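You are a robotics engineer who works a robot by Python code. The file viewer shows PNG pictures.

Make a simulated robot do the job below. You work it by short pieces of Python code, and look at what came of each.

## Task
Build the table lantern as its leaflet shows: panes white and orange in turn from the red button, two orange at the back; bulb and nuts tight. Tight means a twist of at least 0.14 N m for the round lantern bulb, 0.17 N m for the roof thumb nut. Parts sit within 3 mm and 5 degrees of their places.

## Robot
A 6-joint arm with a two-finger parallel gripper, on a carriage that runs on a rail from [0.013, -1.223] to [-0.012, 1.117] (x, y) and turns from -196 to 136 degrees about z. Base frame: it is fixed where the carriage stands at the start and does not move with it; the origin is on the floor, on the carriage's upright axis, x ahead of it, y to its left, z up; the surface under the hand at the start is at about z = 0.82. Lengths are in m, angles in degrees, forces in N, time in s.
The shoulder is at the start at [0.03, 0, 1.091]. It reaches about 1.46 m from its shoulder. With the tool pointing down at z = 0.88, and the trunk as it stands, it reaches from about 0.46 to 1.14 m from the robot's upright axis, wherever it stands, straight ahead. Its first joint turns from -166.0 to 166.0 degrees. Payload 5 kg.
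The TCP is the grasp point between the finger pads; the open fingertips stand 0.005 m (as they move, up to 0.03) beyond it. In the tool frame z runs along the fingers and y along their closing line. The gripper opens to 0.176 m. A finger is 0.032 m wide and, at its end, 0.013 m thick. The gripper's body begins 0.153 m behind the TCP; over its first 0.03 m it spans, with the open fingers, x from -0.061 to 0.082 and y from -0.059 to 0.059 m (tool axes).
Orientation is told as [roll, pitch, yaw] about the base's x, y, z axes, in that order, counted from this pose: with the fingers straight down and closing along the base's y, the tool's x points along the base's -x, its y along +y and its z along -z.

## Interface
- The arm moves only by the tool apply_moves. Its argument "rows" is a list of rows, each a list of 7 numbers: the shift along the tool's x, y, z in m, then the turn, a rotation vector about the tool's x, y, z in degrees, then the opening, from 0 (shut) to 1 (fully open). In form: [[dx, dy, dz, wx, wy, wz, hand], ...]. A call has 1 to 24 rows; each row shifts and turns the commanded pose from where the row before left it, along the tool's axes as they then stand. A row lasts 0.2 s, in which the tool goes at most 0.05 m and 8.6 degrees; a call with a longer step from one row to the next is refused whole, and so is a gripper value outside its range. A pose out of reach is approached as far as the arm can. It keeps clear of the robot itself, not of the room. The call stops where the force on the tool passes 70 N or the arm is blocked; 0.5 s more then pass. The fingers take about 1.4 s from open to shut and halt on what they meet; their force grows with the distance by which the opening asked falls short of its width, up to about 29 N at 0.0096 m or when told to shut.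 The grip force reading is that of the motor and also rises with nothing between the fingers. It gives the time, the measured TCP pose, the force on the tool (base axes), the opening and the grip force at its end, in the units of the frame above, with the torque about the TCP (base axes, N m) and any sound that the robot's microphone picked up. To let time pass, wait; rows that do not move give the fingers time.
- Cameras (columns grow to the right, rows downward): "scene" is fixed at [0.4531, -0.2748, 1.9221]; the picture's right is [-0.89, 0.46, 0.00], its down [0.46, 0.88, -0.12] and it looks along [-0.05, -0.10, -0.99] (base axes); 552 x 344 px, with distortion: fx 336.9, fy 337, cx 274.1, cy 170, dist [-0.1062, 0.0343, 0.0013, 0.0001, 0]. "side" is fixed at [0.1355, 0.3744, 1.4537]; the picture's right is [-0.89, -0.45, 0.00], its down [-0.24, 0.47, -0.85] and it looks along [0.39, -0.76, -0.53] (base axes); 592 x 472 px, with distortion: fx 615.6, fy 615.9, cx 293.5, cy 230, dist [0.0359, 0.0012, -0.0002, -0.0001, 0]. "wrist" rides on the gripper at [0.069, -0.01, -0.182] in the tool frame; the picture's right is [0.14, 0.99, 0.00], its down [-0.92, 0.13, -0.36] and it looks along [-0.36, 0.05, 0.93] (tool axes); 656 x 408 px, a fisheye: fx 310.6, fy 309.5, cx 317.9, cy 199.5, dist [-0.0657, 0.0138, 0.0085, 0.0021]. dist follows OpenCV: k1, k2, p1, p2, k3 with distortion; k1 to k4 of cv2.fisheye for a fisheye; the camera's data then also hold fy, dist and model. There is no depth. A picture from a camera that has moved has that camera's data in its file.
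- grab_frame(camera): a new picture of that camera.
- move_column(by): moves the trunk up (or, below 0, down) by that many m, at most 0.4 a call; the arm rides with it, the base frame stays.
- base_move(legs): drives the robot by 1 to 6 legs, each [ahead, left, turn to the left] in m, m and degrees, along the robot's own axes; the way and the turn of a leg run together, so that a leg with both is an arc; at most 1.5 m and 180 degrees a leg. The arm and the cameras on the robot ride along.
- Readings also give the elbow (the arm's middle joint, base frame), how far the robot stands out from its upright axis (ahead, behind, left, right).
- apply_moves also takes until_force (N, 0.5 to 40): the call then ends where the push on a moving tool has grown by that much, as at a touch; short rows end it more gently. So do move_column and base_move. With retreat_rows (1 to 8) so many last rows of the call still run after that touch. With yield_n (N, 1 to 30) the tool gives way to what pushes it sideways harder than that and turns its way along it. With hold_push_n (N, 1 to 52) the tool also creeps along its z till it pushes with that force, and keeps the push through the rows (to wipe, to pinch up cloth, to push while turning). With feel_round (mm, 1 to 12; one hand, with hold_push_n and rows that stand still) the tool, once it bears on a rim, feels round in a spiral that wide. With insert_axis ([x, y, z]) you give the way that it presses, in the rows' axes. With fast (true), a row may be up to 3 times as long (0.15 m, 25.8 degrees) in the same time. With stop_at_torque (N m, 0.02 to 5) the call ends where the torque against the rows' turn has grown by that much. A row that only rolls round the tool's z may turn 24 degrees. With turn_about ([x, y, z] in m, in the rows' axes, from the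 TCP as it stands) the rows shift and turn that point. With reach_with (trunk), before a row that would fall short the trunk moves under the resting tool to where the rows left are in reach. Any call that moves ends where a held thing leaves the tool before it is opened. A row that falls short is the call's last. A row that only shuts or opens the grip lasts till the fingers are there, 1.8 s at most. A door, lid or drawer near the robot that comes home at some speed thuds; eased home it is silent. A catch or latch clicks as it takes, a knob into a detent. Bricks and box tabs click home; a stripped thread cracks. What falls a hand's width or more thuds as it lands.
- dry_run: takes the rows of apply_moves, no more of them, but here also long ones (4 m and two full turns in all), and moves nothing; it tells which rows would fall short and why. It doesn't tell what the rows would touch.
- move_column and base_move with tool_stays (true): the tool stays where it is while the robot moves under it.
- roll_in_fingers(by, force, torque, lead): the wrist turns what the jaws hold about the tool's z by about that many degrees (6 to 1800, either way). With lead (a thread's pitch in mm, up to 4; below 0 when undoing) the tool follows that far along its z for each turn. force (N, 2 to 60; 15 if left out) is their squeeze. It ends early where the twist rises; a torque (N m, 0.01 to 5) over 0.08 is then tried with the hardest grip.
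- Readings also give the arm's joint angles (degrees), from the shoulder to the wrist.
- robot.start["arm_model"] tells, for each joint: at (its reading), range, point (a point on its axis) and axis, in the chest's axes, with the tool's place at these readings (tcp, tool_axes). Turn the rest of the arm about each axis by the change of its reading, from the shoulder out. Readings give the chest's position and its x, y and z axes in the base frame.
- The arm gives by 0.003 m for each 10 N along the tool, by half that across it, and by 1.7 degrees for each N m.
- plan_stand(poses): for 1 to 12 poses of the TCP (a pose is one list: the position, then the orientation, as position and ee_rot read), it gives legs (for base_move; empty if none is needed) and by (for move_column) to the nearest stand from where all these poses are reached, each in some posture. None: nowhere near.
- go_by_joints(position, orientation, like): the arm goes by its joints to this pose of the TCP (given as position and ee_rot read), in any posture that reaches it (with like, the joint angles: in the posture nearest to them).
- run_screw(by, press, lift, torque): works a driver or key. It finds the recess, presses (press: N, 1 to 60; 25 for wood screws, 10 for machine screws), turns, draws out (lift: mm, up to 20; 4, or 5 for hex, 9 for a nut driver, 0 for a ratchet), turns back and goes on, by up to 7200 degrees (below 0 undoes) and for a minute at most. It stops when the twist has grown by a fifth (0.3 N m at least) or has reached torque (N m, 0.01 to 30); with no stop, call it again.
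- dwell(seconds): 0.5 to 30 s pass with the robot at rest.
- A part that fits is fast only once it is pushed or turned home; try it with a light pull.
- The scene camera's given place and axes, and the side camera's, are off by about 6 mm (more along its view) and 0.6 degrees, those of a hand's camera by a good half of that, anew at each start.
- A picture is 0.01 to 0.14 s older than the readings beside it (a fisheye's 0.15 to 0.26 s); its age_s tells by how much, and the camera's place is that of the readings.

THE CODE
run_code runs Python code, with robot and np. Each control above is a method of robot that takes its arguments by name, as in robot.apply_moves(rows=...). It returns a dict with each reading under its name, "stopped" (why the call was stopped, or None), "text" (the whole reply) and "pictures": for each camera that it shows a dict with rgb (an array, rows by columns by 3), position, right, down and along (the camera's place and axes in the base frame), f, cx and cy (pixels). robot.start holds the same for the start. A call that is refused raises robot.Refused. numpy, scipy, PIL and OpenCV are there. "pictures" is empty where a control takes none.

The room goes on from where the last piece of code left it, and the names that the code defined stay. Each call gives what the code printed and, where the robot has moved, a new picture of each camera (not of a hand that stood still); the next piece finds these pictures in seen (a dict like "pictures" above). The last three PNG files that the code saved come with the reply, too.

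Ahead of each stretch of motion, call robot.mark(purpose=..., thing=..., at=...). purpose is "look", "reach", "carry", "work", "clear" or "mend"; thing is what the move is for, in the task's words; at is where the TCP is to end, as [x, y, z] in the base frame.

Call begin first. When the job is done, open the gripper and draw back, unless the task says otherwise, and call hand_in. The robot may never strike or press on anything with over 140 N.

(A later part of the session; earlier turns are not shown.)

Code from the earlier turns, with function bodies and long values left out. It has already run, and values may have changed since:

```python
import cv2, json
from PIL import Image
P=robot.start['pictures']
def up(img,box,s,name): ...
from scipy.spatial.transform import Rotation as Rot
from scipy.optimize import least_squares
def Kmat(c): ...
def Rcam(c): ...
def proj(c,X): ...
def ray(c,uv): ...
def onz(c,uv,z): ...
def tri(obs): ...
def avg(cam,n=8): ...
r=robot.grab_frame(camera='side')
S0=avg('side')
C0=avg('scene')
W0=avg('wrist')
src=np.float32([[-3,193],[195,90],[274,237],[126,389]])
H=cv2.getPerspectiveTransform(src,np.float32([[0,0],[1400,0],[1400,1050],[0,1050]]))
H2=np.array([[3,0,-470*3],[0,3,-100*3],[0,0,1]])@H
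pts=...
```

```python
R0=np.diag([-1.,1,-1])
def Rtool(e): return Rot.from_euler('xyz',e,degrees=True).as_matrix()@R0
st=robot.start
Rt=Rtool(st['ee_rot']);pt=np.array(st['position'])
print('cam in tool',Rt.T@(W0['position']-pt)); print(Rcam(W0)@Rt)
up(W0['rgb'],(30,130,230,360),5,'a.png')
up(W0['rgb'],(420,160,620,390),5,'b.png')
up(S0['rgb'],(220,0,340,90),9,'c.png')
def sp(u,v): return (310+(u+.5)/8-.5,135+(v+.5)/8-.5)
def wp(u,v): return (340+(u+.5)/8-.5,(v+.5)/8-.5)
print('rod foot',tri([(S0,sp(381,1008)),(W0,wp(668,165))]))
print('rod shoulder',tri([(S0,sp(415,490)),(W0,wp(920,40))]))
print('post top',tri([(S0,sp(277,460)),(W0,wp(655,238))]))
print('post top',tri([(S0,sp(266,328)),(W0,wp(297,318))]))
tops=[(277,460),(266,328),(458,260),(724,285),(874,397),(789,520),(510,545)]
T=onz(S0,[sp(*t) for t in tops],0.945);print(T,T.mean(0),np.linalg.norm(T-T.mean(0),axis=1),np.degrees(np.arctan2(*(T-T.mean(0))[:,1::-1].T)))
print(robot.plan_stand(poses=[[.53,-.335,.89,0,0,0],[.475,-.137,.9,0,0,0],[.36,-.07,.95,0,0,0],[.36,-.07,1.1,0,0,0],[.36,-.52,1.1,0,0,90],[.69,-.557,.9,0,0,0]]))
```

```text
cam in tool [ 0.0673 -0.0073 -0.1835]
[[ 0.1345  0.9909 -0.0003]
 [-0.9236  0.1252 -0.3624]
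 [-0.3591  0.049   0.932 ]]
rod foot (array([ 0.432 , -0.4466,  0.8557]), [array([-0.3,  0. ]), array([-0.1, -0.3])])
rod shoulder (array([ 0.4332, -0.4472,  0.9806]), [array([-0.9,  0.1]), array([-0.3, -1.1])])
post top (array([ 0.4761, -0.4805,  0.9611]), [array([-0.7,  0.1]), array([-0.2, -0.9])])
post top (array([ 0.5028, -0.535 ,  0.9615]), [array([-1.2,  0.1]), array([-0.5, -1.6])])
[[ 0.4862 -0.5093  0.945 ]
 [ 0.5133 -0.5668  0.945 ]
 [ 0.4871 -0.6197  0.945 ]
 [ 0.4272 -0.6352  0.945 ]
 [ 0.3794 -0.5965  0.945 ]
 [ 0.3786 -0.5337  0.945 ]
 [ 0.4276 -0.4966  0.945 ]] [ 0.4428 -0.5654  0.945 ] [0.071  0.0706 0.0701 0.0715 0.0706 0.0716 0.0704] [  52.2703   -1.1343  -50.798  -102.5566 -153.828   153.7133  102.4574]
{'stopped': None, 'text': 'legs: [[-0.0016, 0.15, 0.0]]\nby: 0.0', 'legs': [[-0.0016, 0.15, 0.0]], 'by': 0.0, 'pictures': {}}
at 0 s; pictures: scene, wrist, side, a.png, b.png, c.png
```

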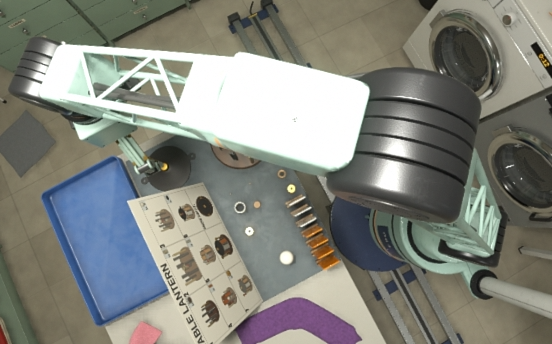

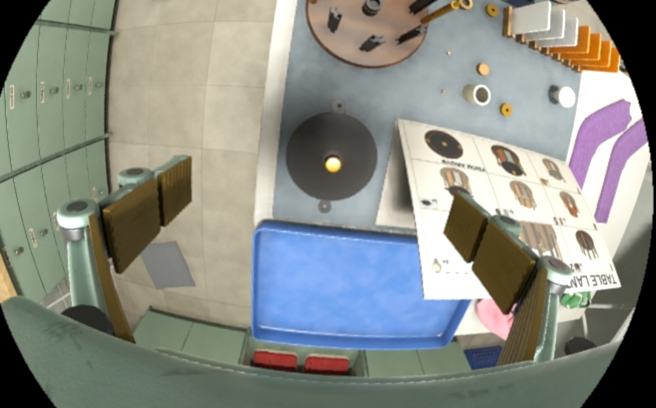

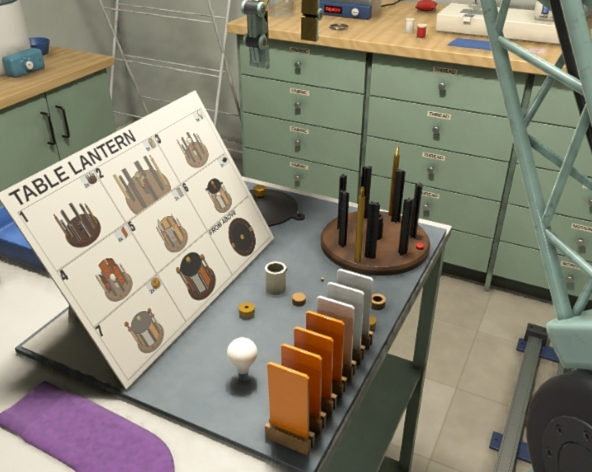

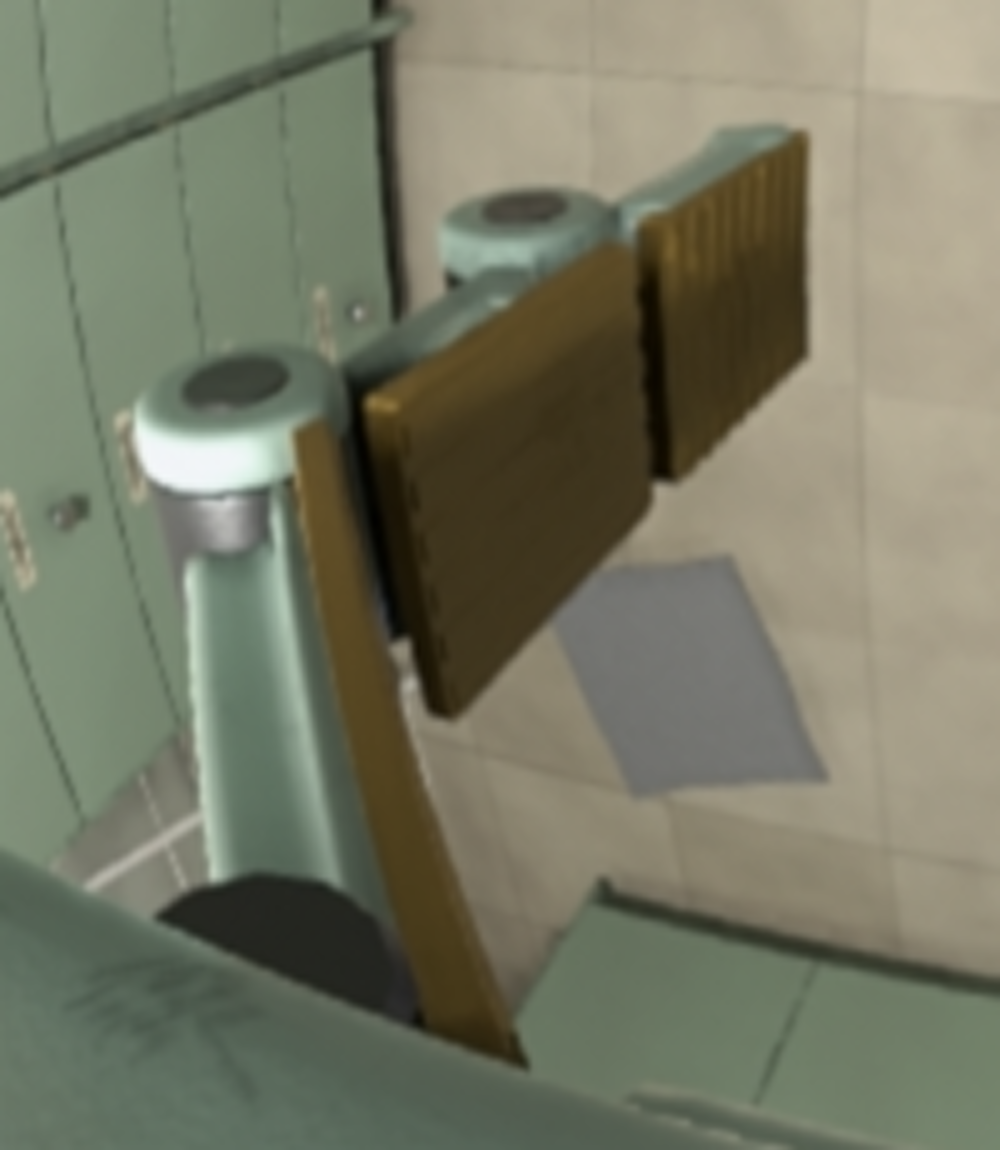

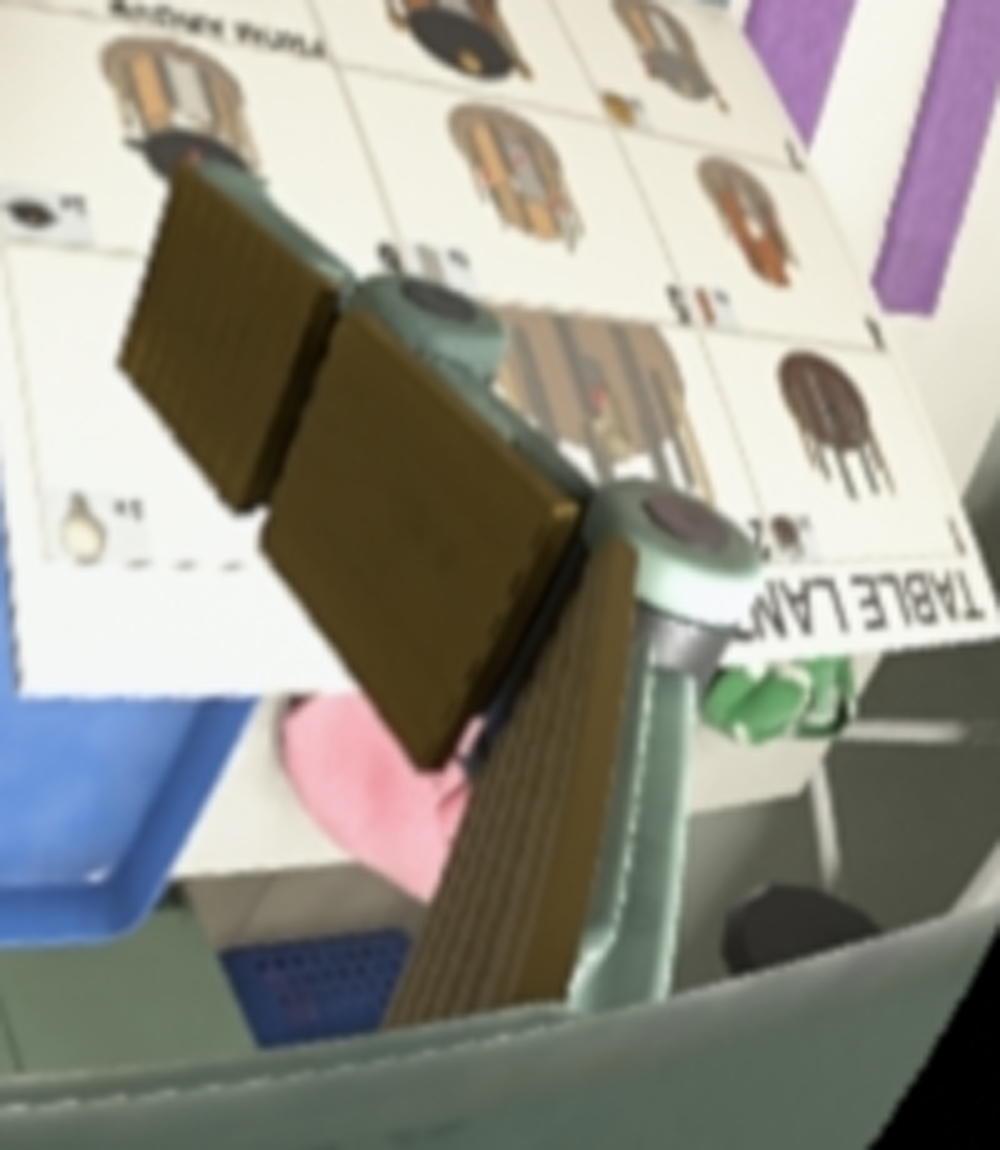

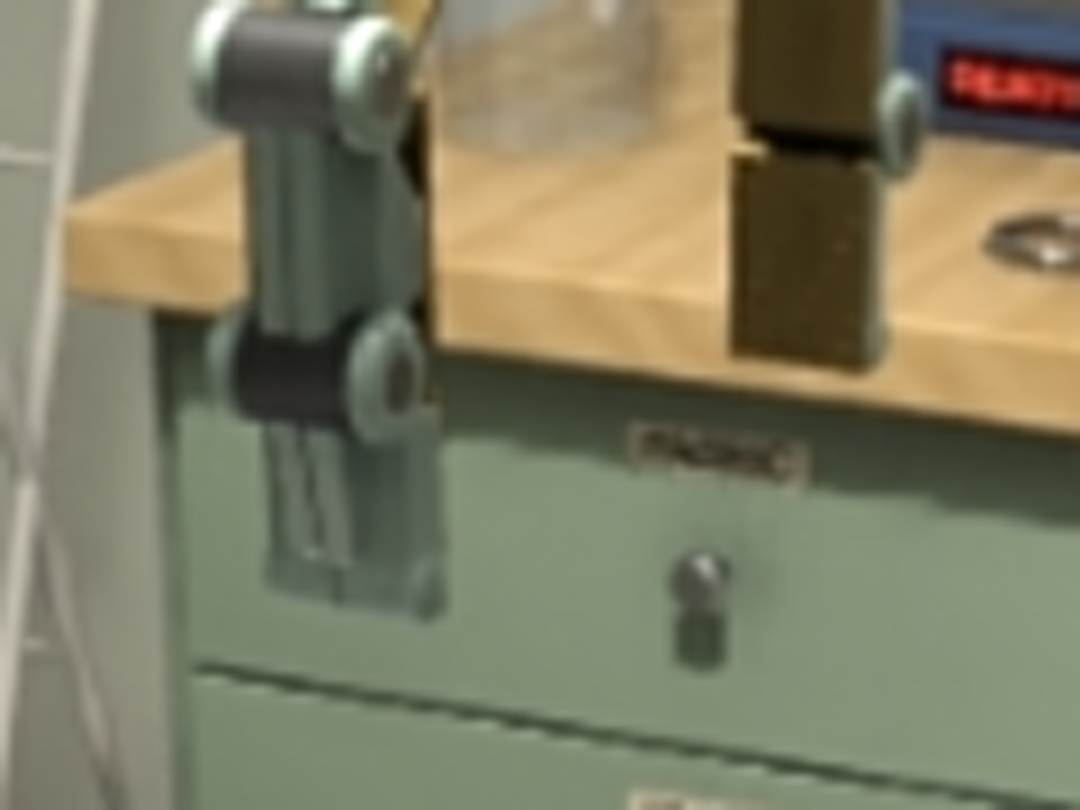

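```python
def intool(c,Rt,pt):
    d=dict(c); d['position']=Rt.T@(c['position']-pt)
    for k in('right','down','along'): d[k]=Rt.T@c[k]
    return d
Wt=intool(W0,Rt,pt)
def onplane(c,uv,n,d):
    r=ray(c,uv); n=np.array(n,float); return c['position']+r*((d-c['position']@n)/(r@n))[:,None]
def U(box,s,pts): return np.array([(box[0]+(u+.5)/s-.5,box[1]+(v+.5)/s-.5) for u,v in pts])
FL=U((30,130),5,[(808,131),(808,357),(668,217),(677,480),(632,245),(652,505),(403,402),(452,717)])
FR=U((420,160),5,[(178,167),(117,362),(325,292),(241,512),(347,315),(260,543),(556,508),(423,772)])
print(onplane(Wt,FL,[0,1,0],-.088));print(onplane(Wt,FR,[0,1,0],.088))
# panes
sA=U((200,130),4,[(551,558),(512,609),(471,665),(426,726),(378,790),(326,859),(271,931)])
sB=U((200,130),4,[(692,594),(656,647),(617,705),(577,768),(533,835),(487,906),(437,984)])
wA=U((270,0),4,[(1117,118),(1172,150),(1226,182),(1273,210),(1317,238),(1357,264),(1392,288)])
for a,w,b in zip(sA,wA,sB):
    X,e=tri([(S0,a),(W0,w)]);print(X,e,onz(S0,b,X[2])[0])
print('leaflet', tri([(S0,(195,90)),(W0,U((270,0),4,[(616,1196)])[0])]), tri([(S0,(274,237)),(W0,U((270,0),4,[(510,475)])[0])]), onz(S0,(126,389),.84))
print('tips',tri([(S0,U((220,0),9,[(866,372)])[0]),(W0,FL[0])]),tri([(S0,U((220,0),9,[(729,355)])[0]),(W0,FL[1])]))
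```

```text
[[ 0.0124 -0.088   0.0121]
 [-0.0216 -0.088   0.0121]
 [ 0.013  -0.088  -0.0317]
 [-0.0196 -0.088  -0.0332]
 [ 0.0126 -0.088  -0.0408]
 [-0.0194 -0.088  -0.0404]
 [ 0.0133 -0.088  -0.086 ]
 [-0.0182 -0.088  -0.0876]]
[[ 0.0174  0.088  -0.0119]
 [-0.0111  0.088  -0.0111]
 [ 0.0184  0.088  -0.0528]
 [-0.0094  0.088  -0.0521]
 [ 0.0182  0.088  -0.0582]
 [-0.0098  0.088  -0.058 ]
 [ 0.0192  0.088  -0.0986]
 [-0.0093  0.088  -0.0986]]
[ 0.3971 -0.2704  0.9608] [array([-0.8,  0. ]), array([-0.1, -0.7])] [ 0.3454 -0.2733  0.9608]
[ 0.3971 -0.2376  0.9607] [array([-0.9,  0. ]), array([-0.1, -0.7])] [ 0.3455 -0.2406  0.9607]
[ 0.3965 -0.2033  0.9612] [array([-1.2, -0. ]), array([-0.2, -0.9])] [ 0.3453 -0.2063  0.9612]
[ 0.3958 -0.1694  0.9609] [array([-0.9, -0. ]), array([-0.1, -0.7])] [ 0.3447 -0.1728  0.9609]
[ 0.3953 -0.1355  0.9611] [array([-0.8, -0.1]), array([-0.1, -0.6])] [ 0.3444 -0.1387  0.9611]
[ 0.3947 -0.1015  0.9611] [array([-0.6, -0.1]), array([-0.1, -0.4])] [ 0.344  -0.1053  0.9611]
[ 0.3944 -0.0688  0.9609] [array([-0.2, -0. ]), array([-0. , -0.2])] [ 0.3436 -0.0716  0.9609]
leaflet (array([ 0.7532, -0.4635,  1.1014]), [array([-0.9, -0.8]), array([-0.3, -1.9])]) (array([ 0.6042, -0.4631,  0.8448]), [array([-1. , -0.2]), array([-0.3, -1.1])]) [[ 0.6013 -0.0492  0.84  ]]
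tips (array([ 0.6237, -0.6707,  1.1501]), [array([-1.2, -0.1]), array([-1. , -3.1])]) (array([ 0.6549, -0.6704,  1.1503]), [array([-1.2, -0.3]), array([-0.8, -3.2])])
at 0 s; pictures: none, as the robot has not moved
```

```python
def corr(c,p):
    d=dict(c); R=Rcam(c)
    u,_,vt=np.linalg.svd(R);R=u@vt
    d['position']=np.array(c['position'])+R.T@p[:3]
    R2=Rot.from_rotvec(p[3:6]).as_matrix()@R
    d['right'],d['down'],d['along']=R2
    return d
def fres(p):
    c=corr(Wt,p[:6]);hw,ho=p[6:8];z=p[8:12]
    L=[[s*hw,-ho,zz] for zz in z for s in(1,-1)];Rr=[[s*hw,ho,zz] for zz in z for s in(1,-1)]
    return np.r_[((proj(c,L)-FL)/.7).ravel(),((proj(c,Rr)-FR)/.7).ravel(),p[:3]/.0035,p[3:6]/np.radians(.35),(ho-.088)/.001,(z[0]-.005)/.002]
s=least_squares(fres,np.r_[np.zeros(6),.016,.088,.005,-.04,-.045,-.09],x_scale=.001)
print(s.x,np.degrees(s.x[3:6]),np.round(s.fun,1)); Wc=corr(Wt,s.x[:6]);print(Wc['position'])
for x in (.019,.021):
    print(x,onplane(Wc,U((30,130),5,[(523,207),(440,225),(620,215),(238,380),(135,410),(345,375)]),[1,0,0],x))
    print(x,onplane(Wc,U((420,160),5,[(440,300),(503,335),(690,520),(762,570)]),[1,0,0],x))
```

```text
[-0.0064  0.0003  0.0039 -0.0137 -0.0033  0.0056  0.0151  0.0887  0.0039 -0.0383 -0.0453 -0.0884] [-0.7826 -0.1868  0.3202] [ 0.3  0.6 -0.4 -2.3 -1.   1.8 -0.2 -0.2  0.8 -0.7 -0.5  0.4 -0.4  0.2  1.3  0.   0.6 -0.7  1.3  0.1 -1.3 -1.4 -0.7  0.8  0.3 -0.7  0.3  0.6 -0.3
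  0.4  0.   0.5 -1.8  0.1  1.1 -2.2 -0.5  0.9  0.7 -0.6]
[ 0.0648 -0.0134 -0.18  ]
0.019 [[ 0.019  -0.1001 -0.0499]
 [ 0.019  -0.1056 -0.0582]
 [ 0.019  -0.0885 -0.0487]
 [ 0.019  -0.0995 -0.0976]
 [ 0.019  -0.1046 -0.1056]
 [ 0.019  -0.0907 -0.0931]]
0.019 [[ 0.019   0.0993 -0.0481]
 [ 0.019   0.1033 -0.0565]
 [ 0.019   0.0991 -0.0967]
 [ 0.019   0.102  -0.1053]]
0.021 [[ 0.021  -0.0963 -0.0556]
 [ 0.021  -0.1016 -0.0636]
 [ 0.021  -0.0852 -0.0544]
 [ 0.021  -0.0957 -0.1012]
 [ 0.021  -0.1006 -0.1089]
 [ 0.021  -0.0873 -0.0969]]
0.021 [[ 0.021   0.0944 -0.0538]
 [ 0.021   0.0982 -0.0619]
 [ 0.021   0.0942 -0.1003]
 [ 0.021   0.097  -0.1086]]
at 0 s; pictures: none, as the robot has not moved
```

```python
VIEWS={'W0':W0}; POSE={'W0':(np.array(st['position']),np.array(st['ee_rot']))}
last=st
def show(r):
    print({k:r[k] for k in('time','position','ee_rot','contact_force','wrist_torque','gripper_width','grip_force','stopped') if k in r})
def snap(name,n=6,side=False):
    VIEWS[name]=avg('wrist',n); POSE[name]=(np.array(last['position']),np.array(last['ee_rot']))
    if side: VIEWS[name+'s']=avg('side',n)
    c=intool(VIEWS[name],Rtool(last['ee_rot']),np.array(last['position'])); print(name,'cam in tool',c['position'],c['along'])
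    return VIEWS[name]
robot.mark(purpose='reach',thing='lantern sleeve',at=[0.533,-0.337,0.89])
last=robot.base_move(legs=[[-0.0021,0.2,0]]); print(last['text'])
W1=snap('W1',side=True)
up(W1['rgb'],(160,0,560,200),4,'a.png')
up(W1['rgb'],(220,100,580,380),4,'b.png')
```

```text
time: 1.8
position: [0.6373, -0.3959, 1.1494]
ee_rot: [0.0, 0.0, -0.2]
contact_force: [-0.2, -0.2, 0.7]
wrist_torque: [-0.01, -0.03, 0.01]
gripper_width: 0.176
grip_force: 0.0
joint angles: [43.8, 33.1, 0.0, 78.1, 0.0, 68.8, -43.8]
elbow: [0.3114, -0.0794, 1.6083]
trunk travel left (down, up): [-0.058, 0.292]
robot x, y, heading: [-0.0031, 0.1926, -0.4]
stands out: [0.708, 0.247, 1.155, 1.649]
chest position: [-0.0031, 0.1949, 1.0913]
chest axes: [[1.0, -0.0043, 0.0], [0.0043, 1.0, 0.0], [0.0, 0.0, 1.0]]
W1 cam in tool [ 0.0673 -0.0074 -0.1834] [-0.3597  0.0493  0.9317]
at 2 s; pictures: scene, wrist, side, a.png, b.png
```

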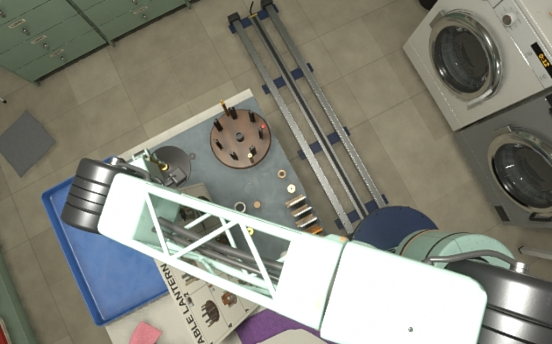

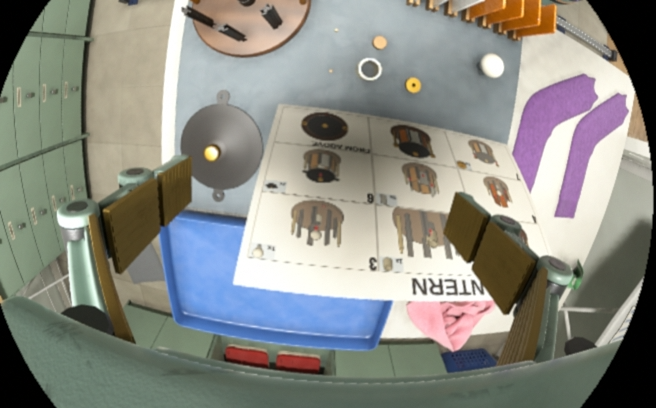

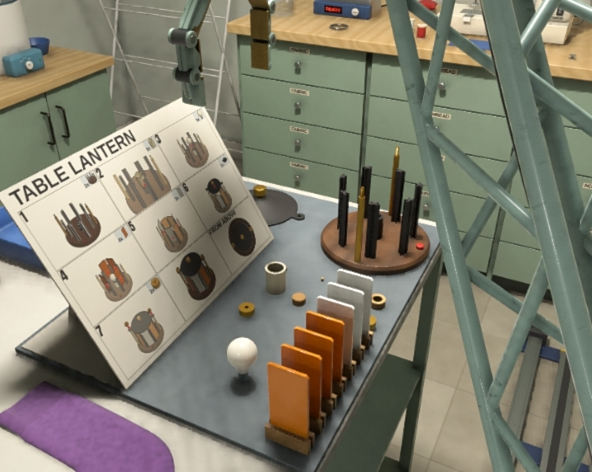

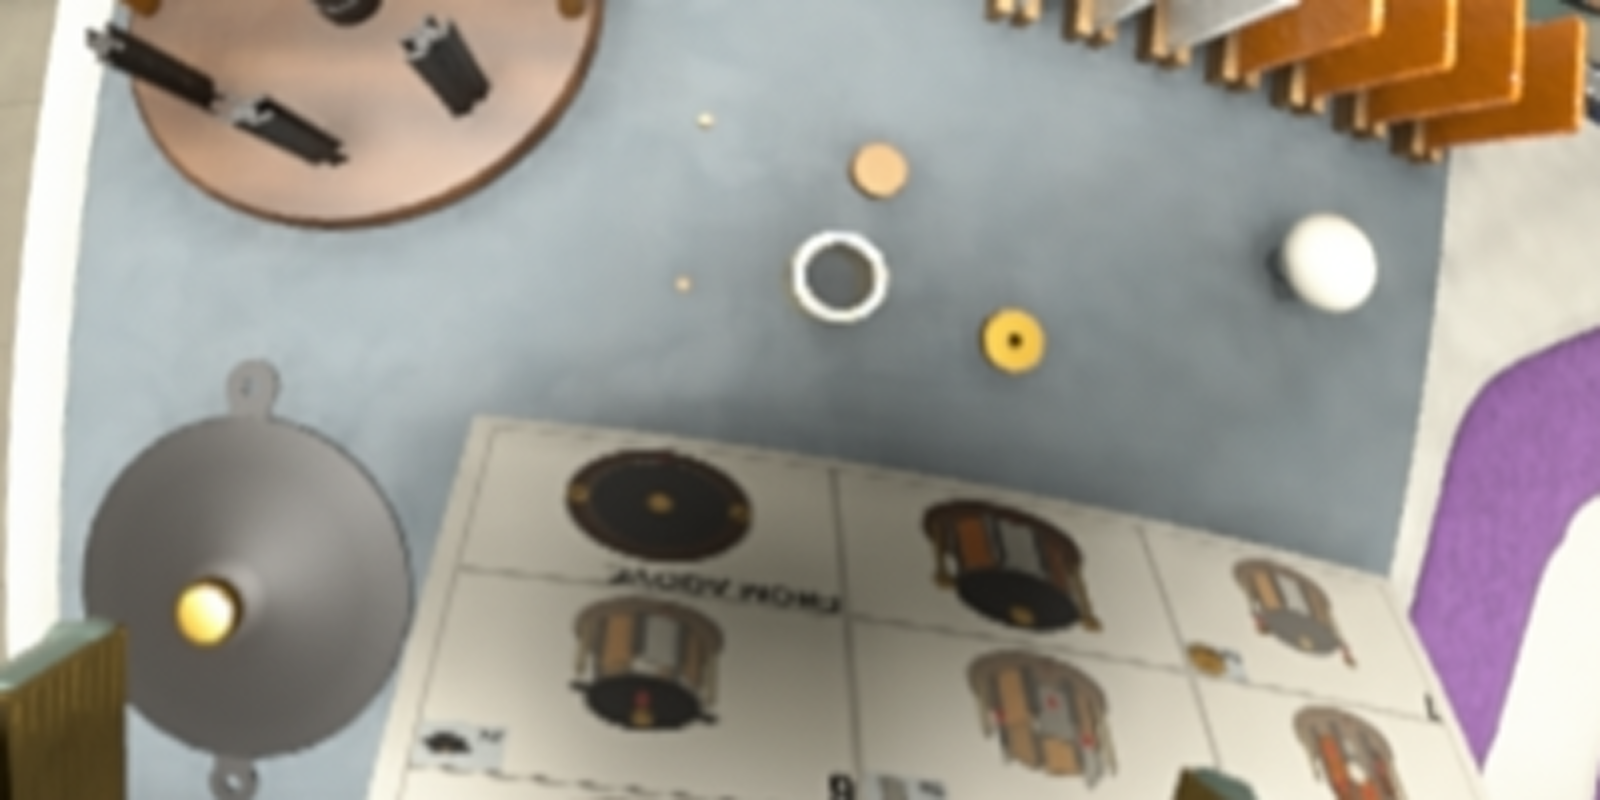

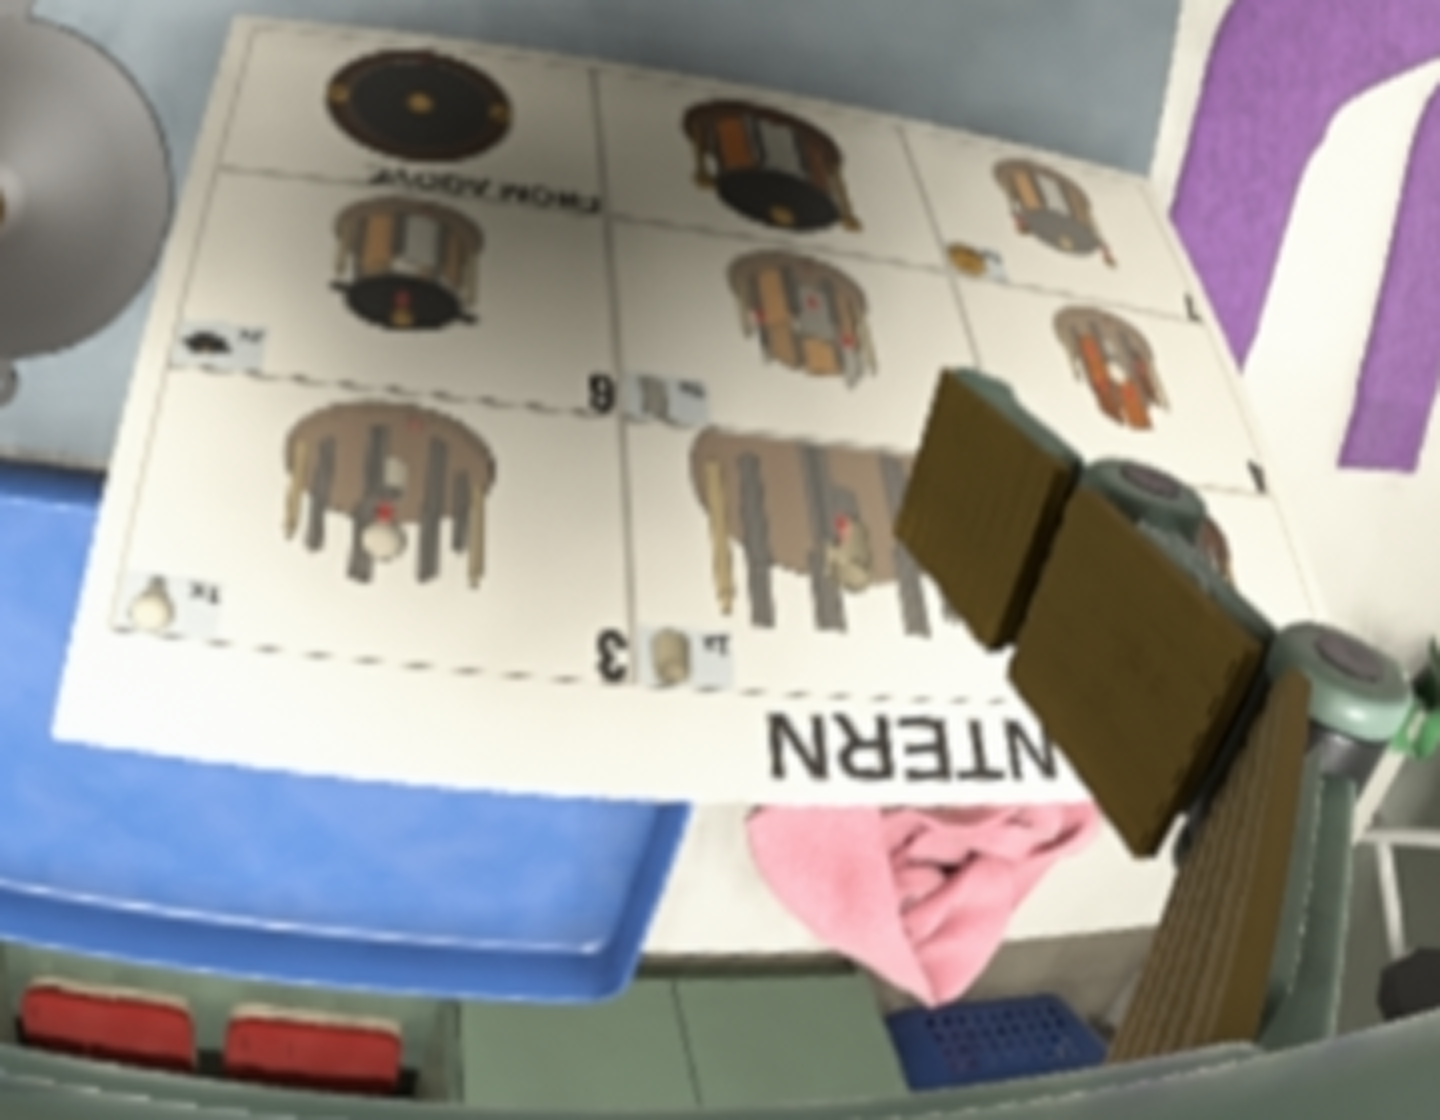

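```python
from scipy.spatial.transform import Slerp
C1=avg('scene')
WMAX=0.176
cmd={'p':np.array(last['position'],float),'R':Rtool(last['ee_rot']),'w':0.176}
def resync():
    cmd['p']=np.array(last['position'],float); cmd['R']=Rtool(last['ee_rot'])
def yaw_of(R): 
    M=R@R0; return np.degrees(np.arctan2(M[1,0],M[0,0]))
def poses2rows(ps):
    rows=[];p,R=cmd['p'],cmd['R']
    for q,Q,w in ps:
        rows.append([*map(float,R.T@(q-p)),*map(float,Rot.from_matrix(R.T@Q).as_rotvec(degrees=True)),float(np.clip(w/WMAX,0,1))]);p,R=q,Q
    return rows
def plan(wps,step=0.04,ang=8.0,blend=0.03,ease=True):
    """wps: (pos, yaw or euler [unwrapped yaw], width). Rounded corners, eased ends."""
    e0=Rot.from_matrix(cmd['R']@R0).as_euler('xyz',degrees=True)
    if e0[2]>120: e0[2]-=360
    Q=[np.r_[cmd['p'],e0,cmd['w']]]
    for p,e,w in wps:
        e=Q[-1][3:6] if e is None else (np.array([0,0,e],float) if np.isscalar(e) else np.array(e,float))
        Q.append(np.r_[p,e,Q[-1][6] if w is None else w])
    Q=np.array(Q);d=np.diff(Q,axis=0)
    L=np.maximum(np.maximum(np.linalg.norm(d[:,:3],axis=1)/step,np.linalg.norm(d[:,3:6],axis=1)/ang),np.maximum(np.abs(d[:,6])/0.024,1e-6))
    pts=[Q[0]]
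    for i in range(1,len(Q)-1):
        a=min(.5,blend/step/L[i-1]);b=min(.5,blend/step/L[i]);A=Q[i]-a*d[i-1];B=Q[i]+b*d[i]
        for t in np.linspace(0,1,12): pts.append((1-t)**2*A+2*t*(1-t)*Q[i]+t*t*B)
    pts.append(Q[-1]);pts=np.array(pts);d=np.diff(pts,axis=0)
    l=np.maximum(np.maximum(np.linalg.norm(d[:,:3],axis=1)/step,np.linalg.norm(d[:,3:6],axis=1)/ang),np.maximum(np.abs(d[:,6])/0.024,1e-9))
    s=np.r_[0,np.cumsum(l)];n=1
    while True:
        v=np.ones(n)
        if ease and n>=3:
            v[0]=.5;v[-1]=.35
            if n>=5: v[-2]=.75
        if v.sum()>=s[-1]: break
        n+=1
    t=np.cumsum(v)/v.sum()*s[-1]
    X=np.array([np.interp(t,s,pts[:,k]) for k in range(7)]).T
    return [(x[:3],Rtool(x[3:6]),x[6]) for x in X]
LOG=[]
def run(ps,quiet=False,**kw):
    global last
    for i in range(0,len(ps),24):
        part=ps[i:i+24]
        last=robot.apply_moves(rows=poses2rows(part),**kw)
        cmd['p'],cmd['R'],cmd['w']=part[-1]
        LOG.append((cmd['p'].copy(),cmd['R'].copy(),{k:v for k,v in last.items() if k!='pictures'}))
        if last['stopped']:
            print('STOPPED',last['text']);resync();return last
    if not quiet: show(last);print('  meas-cmd mm',np.round((np.array(last['position'])-cmd['p'])*1000,1))
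    return last
def go(wps,**kw):
    pk={k:kw.pop(k) for k in('step','ang','blend','ease') if k in kw}
    return run(plan(wps,**pk),**kw)
ps=plan([([0.533,-0.337,1.01],-70,0.07)]);print(len(ps),robot.dry_run(rows=poses2rows(ps))['text'])
run(ps);print(last['text'])
W2=snap('W2',side=True)
up(W2['rgb'],(0,0,656,408),2.4,'a.png')
```

```text
11 every row is in reach
{'time': 4.6, 'position': [0.5339, -0.3372, 1.0106], 'ee_rot': [-0.1, -0.3, -69.8], 'contact_force': [0.0, 0.0, 0.1], 'wrist_torque': [0.0, -0.01, -0.02], 'gripper_width': 0.0701, 'grip_force': 0.1, 'stopped': None}
  meas-cmd mm [ 0.9 -0.2  0.6]
time: 4.6
position: [0.5339, -0.3372, 1.0106]
ee_rot: [-0.1, -0.3, -69.8]
contact_force: [0.0, 0.0, 0.1]
wrist_torque: [0.0, -0.01, -0.02]
gripper_width: 0.0701
grip_force: 0.1
joint angles: [46.1, 29.6, 0.0, 103.9, -0.2, 46.4, 23.6]
elbow: [0.276, -0.0682, 1.6329]
joints allow a turn about the tool's z of: [150.0, -190.0]
trunk travel left (down, up): [-0.058, 0.292]
robot x, y, heading: [-0.0014, 0.1954, -0.2]
stands out: [0.609, 0.247, 1.154, 1.65]
chest position: [-0.0015, 0.1949, 1.0902]
chest axes: [[1.0, -0.0042, 0.0], [0.0042, 1.0, 0.0], [0.0, 0.0, 1.0]]
W2 cam in tool [ 0.0701 -0.0099 -0.1829] [-0.3565  0.0507  0.9329]
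at 5 s; pictures: scene, wrist, side, a.png
```

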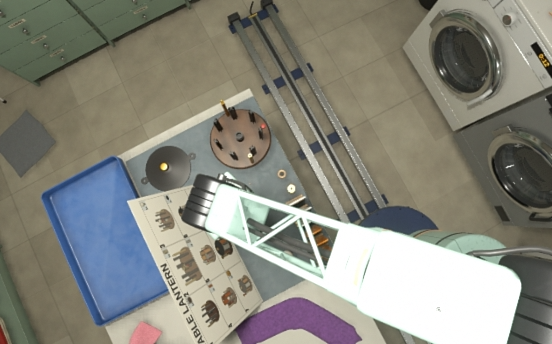

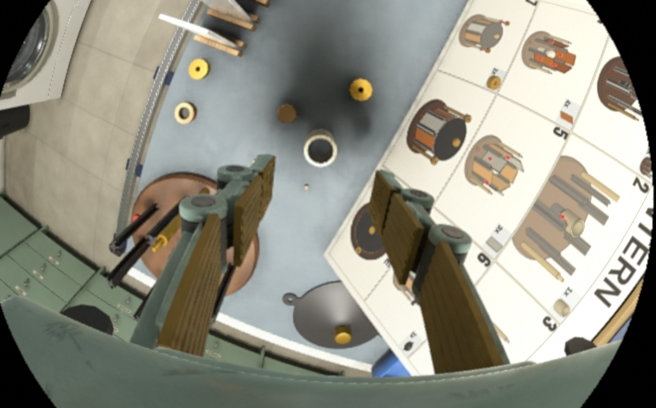

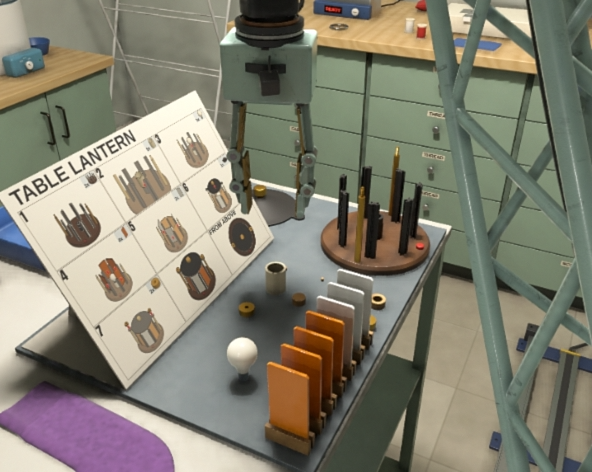

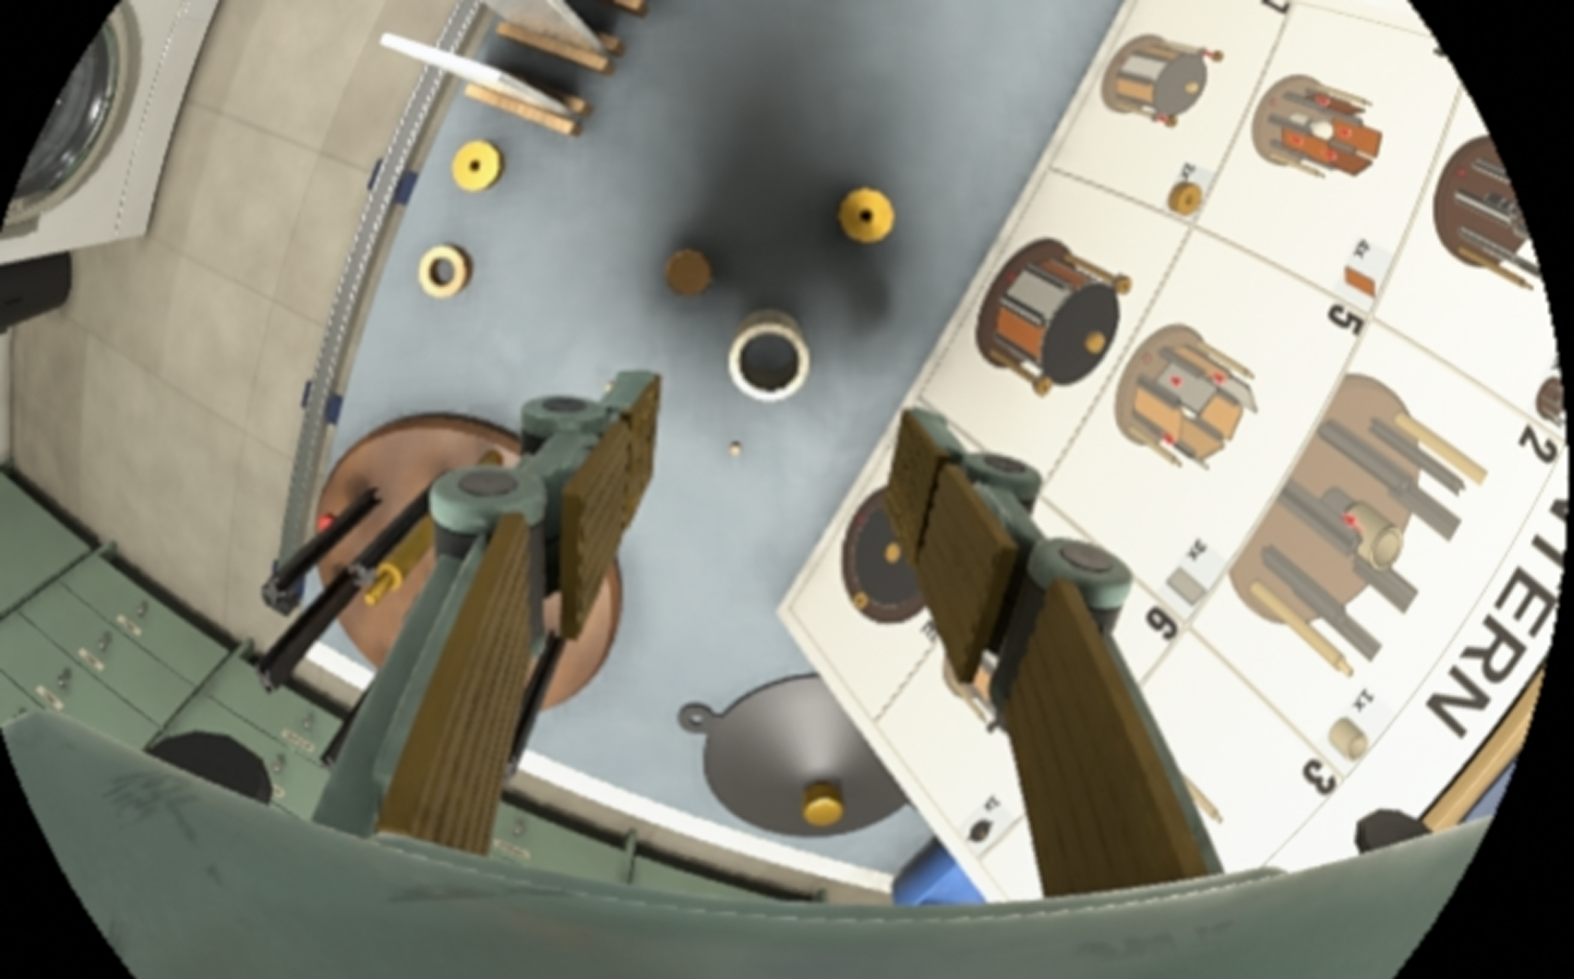

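```python
print(intool(W2,cmd['R'],cmd['p'])['position'],intool(W2,cmd['R'],cmd['p'])['along'])
VIEWS.update(S0=S0,C0=C0,C1=C1)
def tile(items,half=14,s=8,cols=6,name='a.png',mark=True):
    T=[]
    for lab,img,uv in items:
        M=np.float32([[s,0,-(uv[0]-half)*s],[0,s,-(uv[1]-half)*s]])
        t=cv2.warpAffine(img,M,(2*half*s,2*half*s),flags=cv2.INTER_CUBIC)
        c=half*s
        if mark: cv2.drawMarker(t,(c,c),(255,0,0),cv2.MARKER_CROSS,12,1)
        cv2.putText(t,lab,(2,12),0,.45,(0,255,0),1);t[-1]=0;t[:,-1]=0;T.append(t)
    while len(T)%cols:T.append(np.zeros_like(T[0]))
    Image.fromarray(np.vstack([np.hstack(T[i:i+cols]) for i in range(0,len(T),cols)])).save(name)
from scipy.ndimage import map_coordinates, gaussian_filter
def blob(img,uv,sign,sig=1.0,rad=3,ch=(1,0,0)):
    g=img.astype(float)@np.array(ch,float); g=sign*(gaussian_filter(g,sig)-gaussian_filter(g,sig*1.8))
    xs=np.arange(-rad,rad+.01,.05);X,Y=np.meshgrid(xs+uv[0],xs+uv[1]);v=map_coordinates(g,[Y,X],order=3,mode='nearest')
    i=np.unravel_index(v.argmax(),v.shape);return np.array([X[i],Y[i]])
u2=lambda u,v:U((0,0),2.4,[(u,v)])[0]; u1=lambda u,v:U((160,0),4,[(u,v)])[0]; u0=lambda u,v:U((270,0),4,[(u,v)])[0]
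us=lambda u,v:U((200,130),4,[(u,v)])[0]; uc=lambda u,v:U((110,120),5,[(u,v)])[0]
raw={'nutA':(-1,1,dict(W0=u0(948,440),W1=u1(1015,341),W2=u2(866,215),S0=us(186,708),C0=uc(697,556))),
'nutB':(-1,1,dict(W0=u0(892,40),W2=u2(475,165),C0=uc(907,343))),
'crumb1':(1,1,dict(W0=u0(715,211),W1=u1(705,120),S0=us(490,594),C0=uc(699,318))),
'crumb2':(1,1,dict(W0=u0(694,365),W1=u1(683,284),W2=u2(735,449),C0=uc(602,370))),
'ear1':(-1,1.2,dict(W0=u0(278,423))),
}
OBS={}
for k,(sg,sig,d) in raw.items():
    OBS[k]={v:blob(VIEWS[v]['rgb'],uv,sg,sig,2) for v,uv in d.items()}
OBS['ear1'].update(W1=u1(251,386),W2=u2(696,717),S0=us(397,344),C0=uc(410,181))
OBS['ear2']=dict(W0=u0(218,826),W1=u1(233,779),C0=uc(173,304))
OBS['disc']=dict(W0=u0(856,276),W1=u1(881,169),W2=u2(687,273),S0=us(396,667),C0=uc(735,423))
OBS['ring']=dict(W2=u2(441,271),S0=us(713,675),C0=uc(859,269))
OBS['sleeve']=dict(W0=u0(848,379),W1=u1(840,276),W2=u2(769,361),S0=us(302,551),C0=uc(650,437))
OBS['knob']=dict(W0=u0(253,660),W1=u1(204,614),W2=u2(824,810),S0=us(239,233),C0=uc(271,232))
def showobs(keys,name='a.png',half=18,s=6,cols=7): tile([(k+' '+v,VIEWS[v]['rgb'],uv) for k in keys for v,uv in OBS[k].items()],half,s,cols,name)
showobs(OBS.keys())
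up(W2['rgb'],(210,140,450,300),6,'b.png')
up(VIEWS['W2s']['rgb'],(205,90,335,230),8,'c.png')
```

```text
[ 0.0705 -0.009  -0.1831] [-0.3612  0.0503  0.9311]
at 5 s; pictures: a.png, b.png, c.png
```

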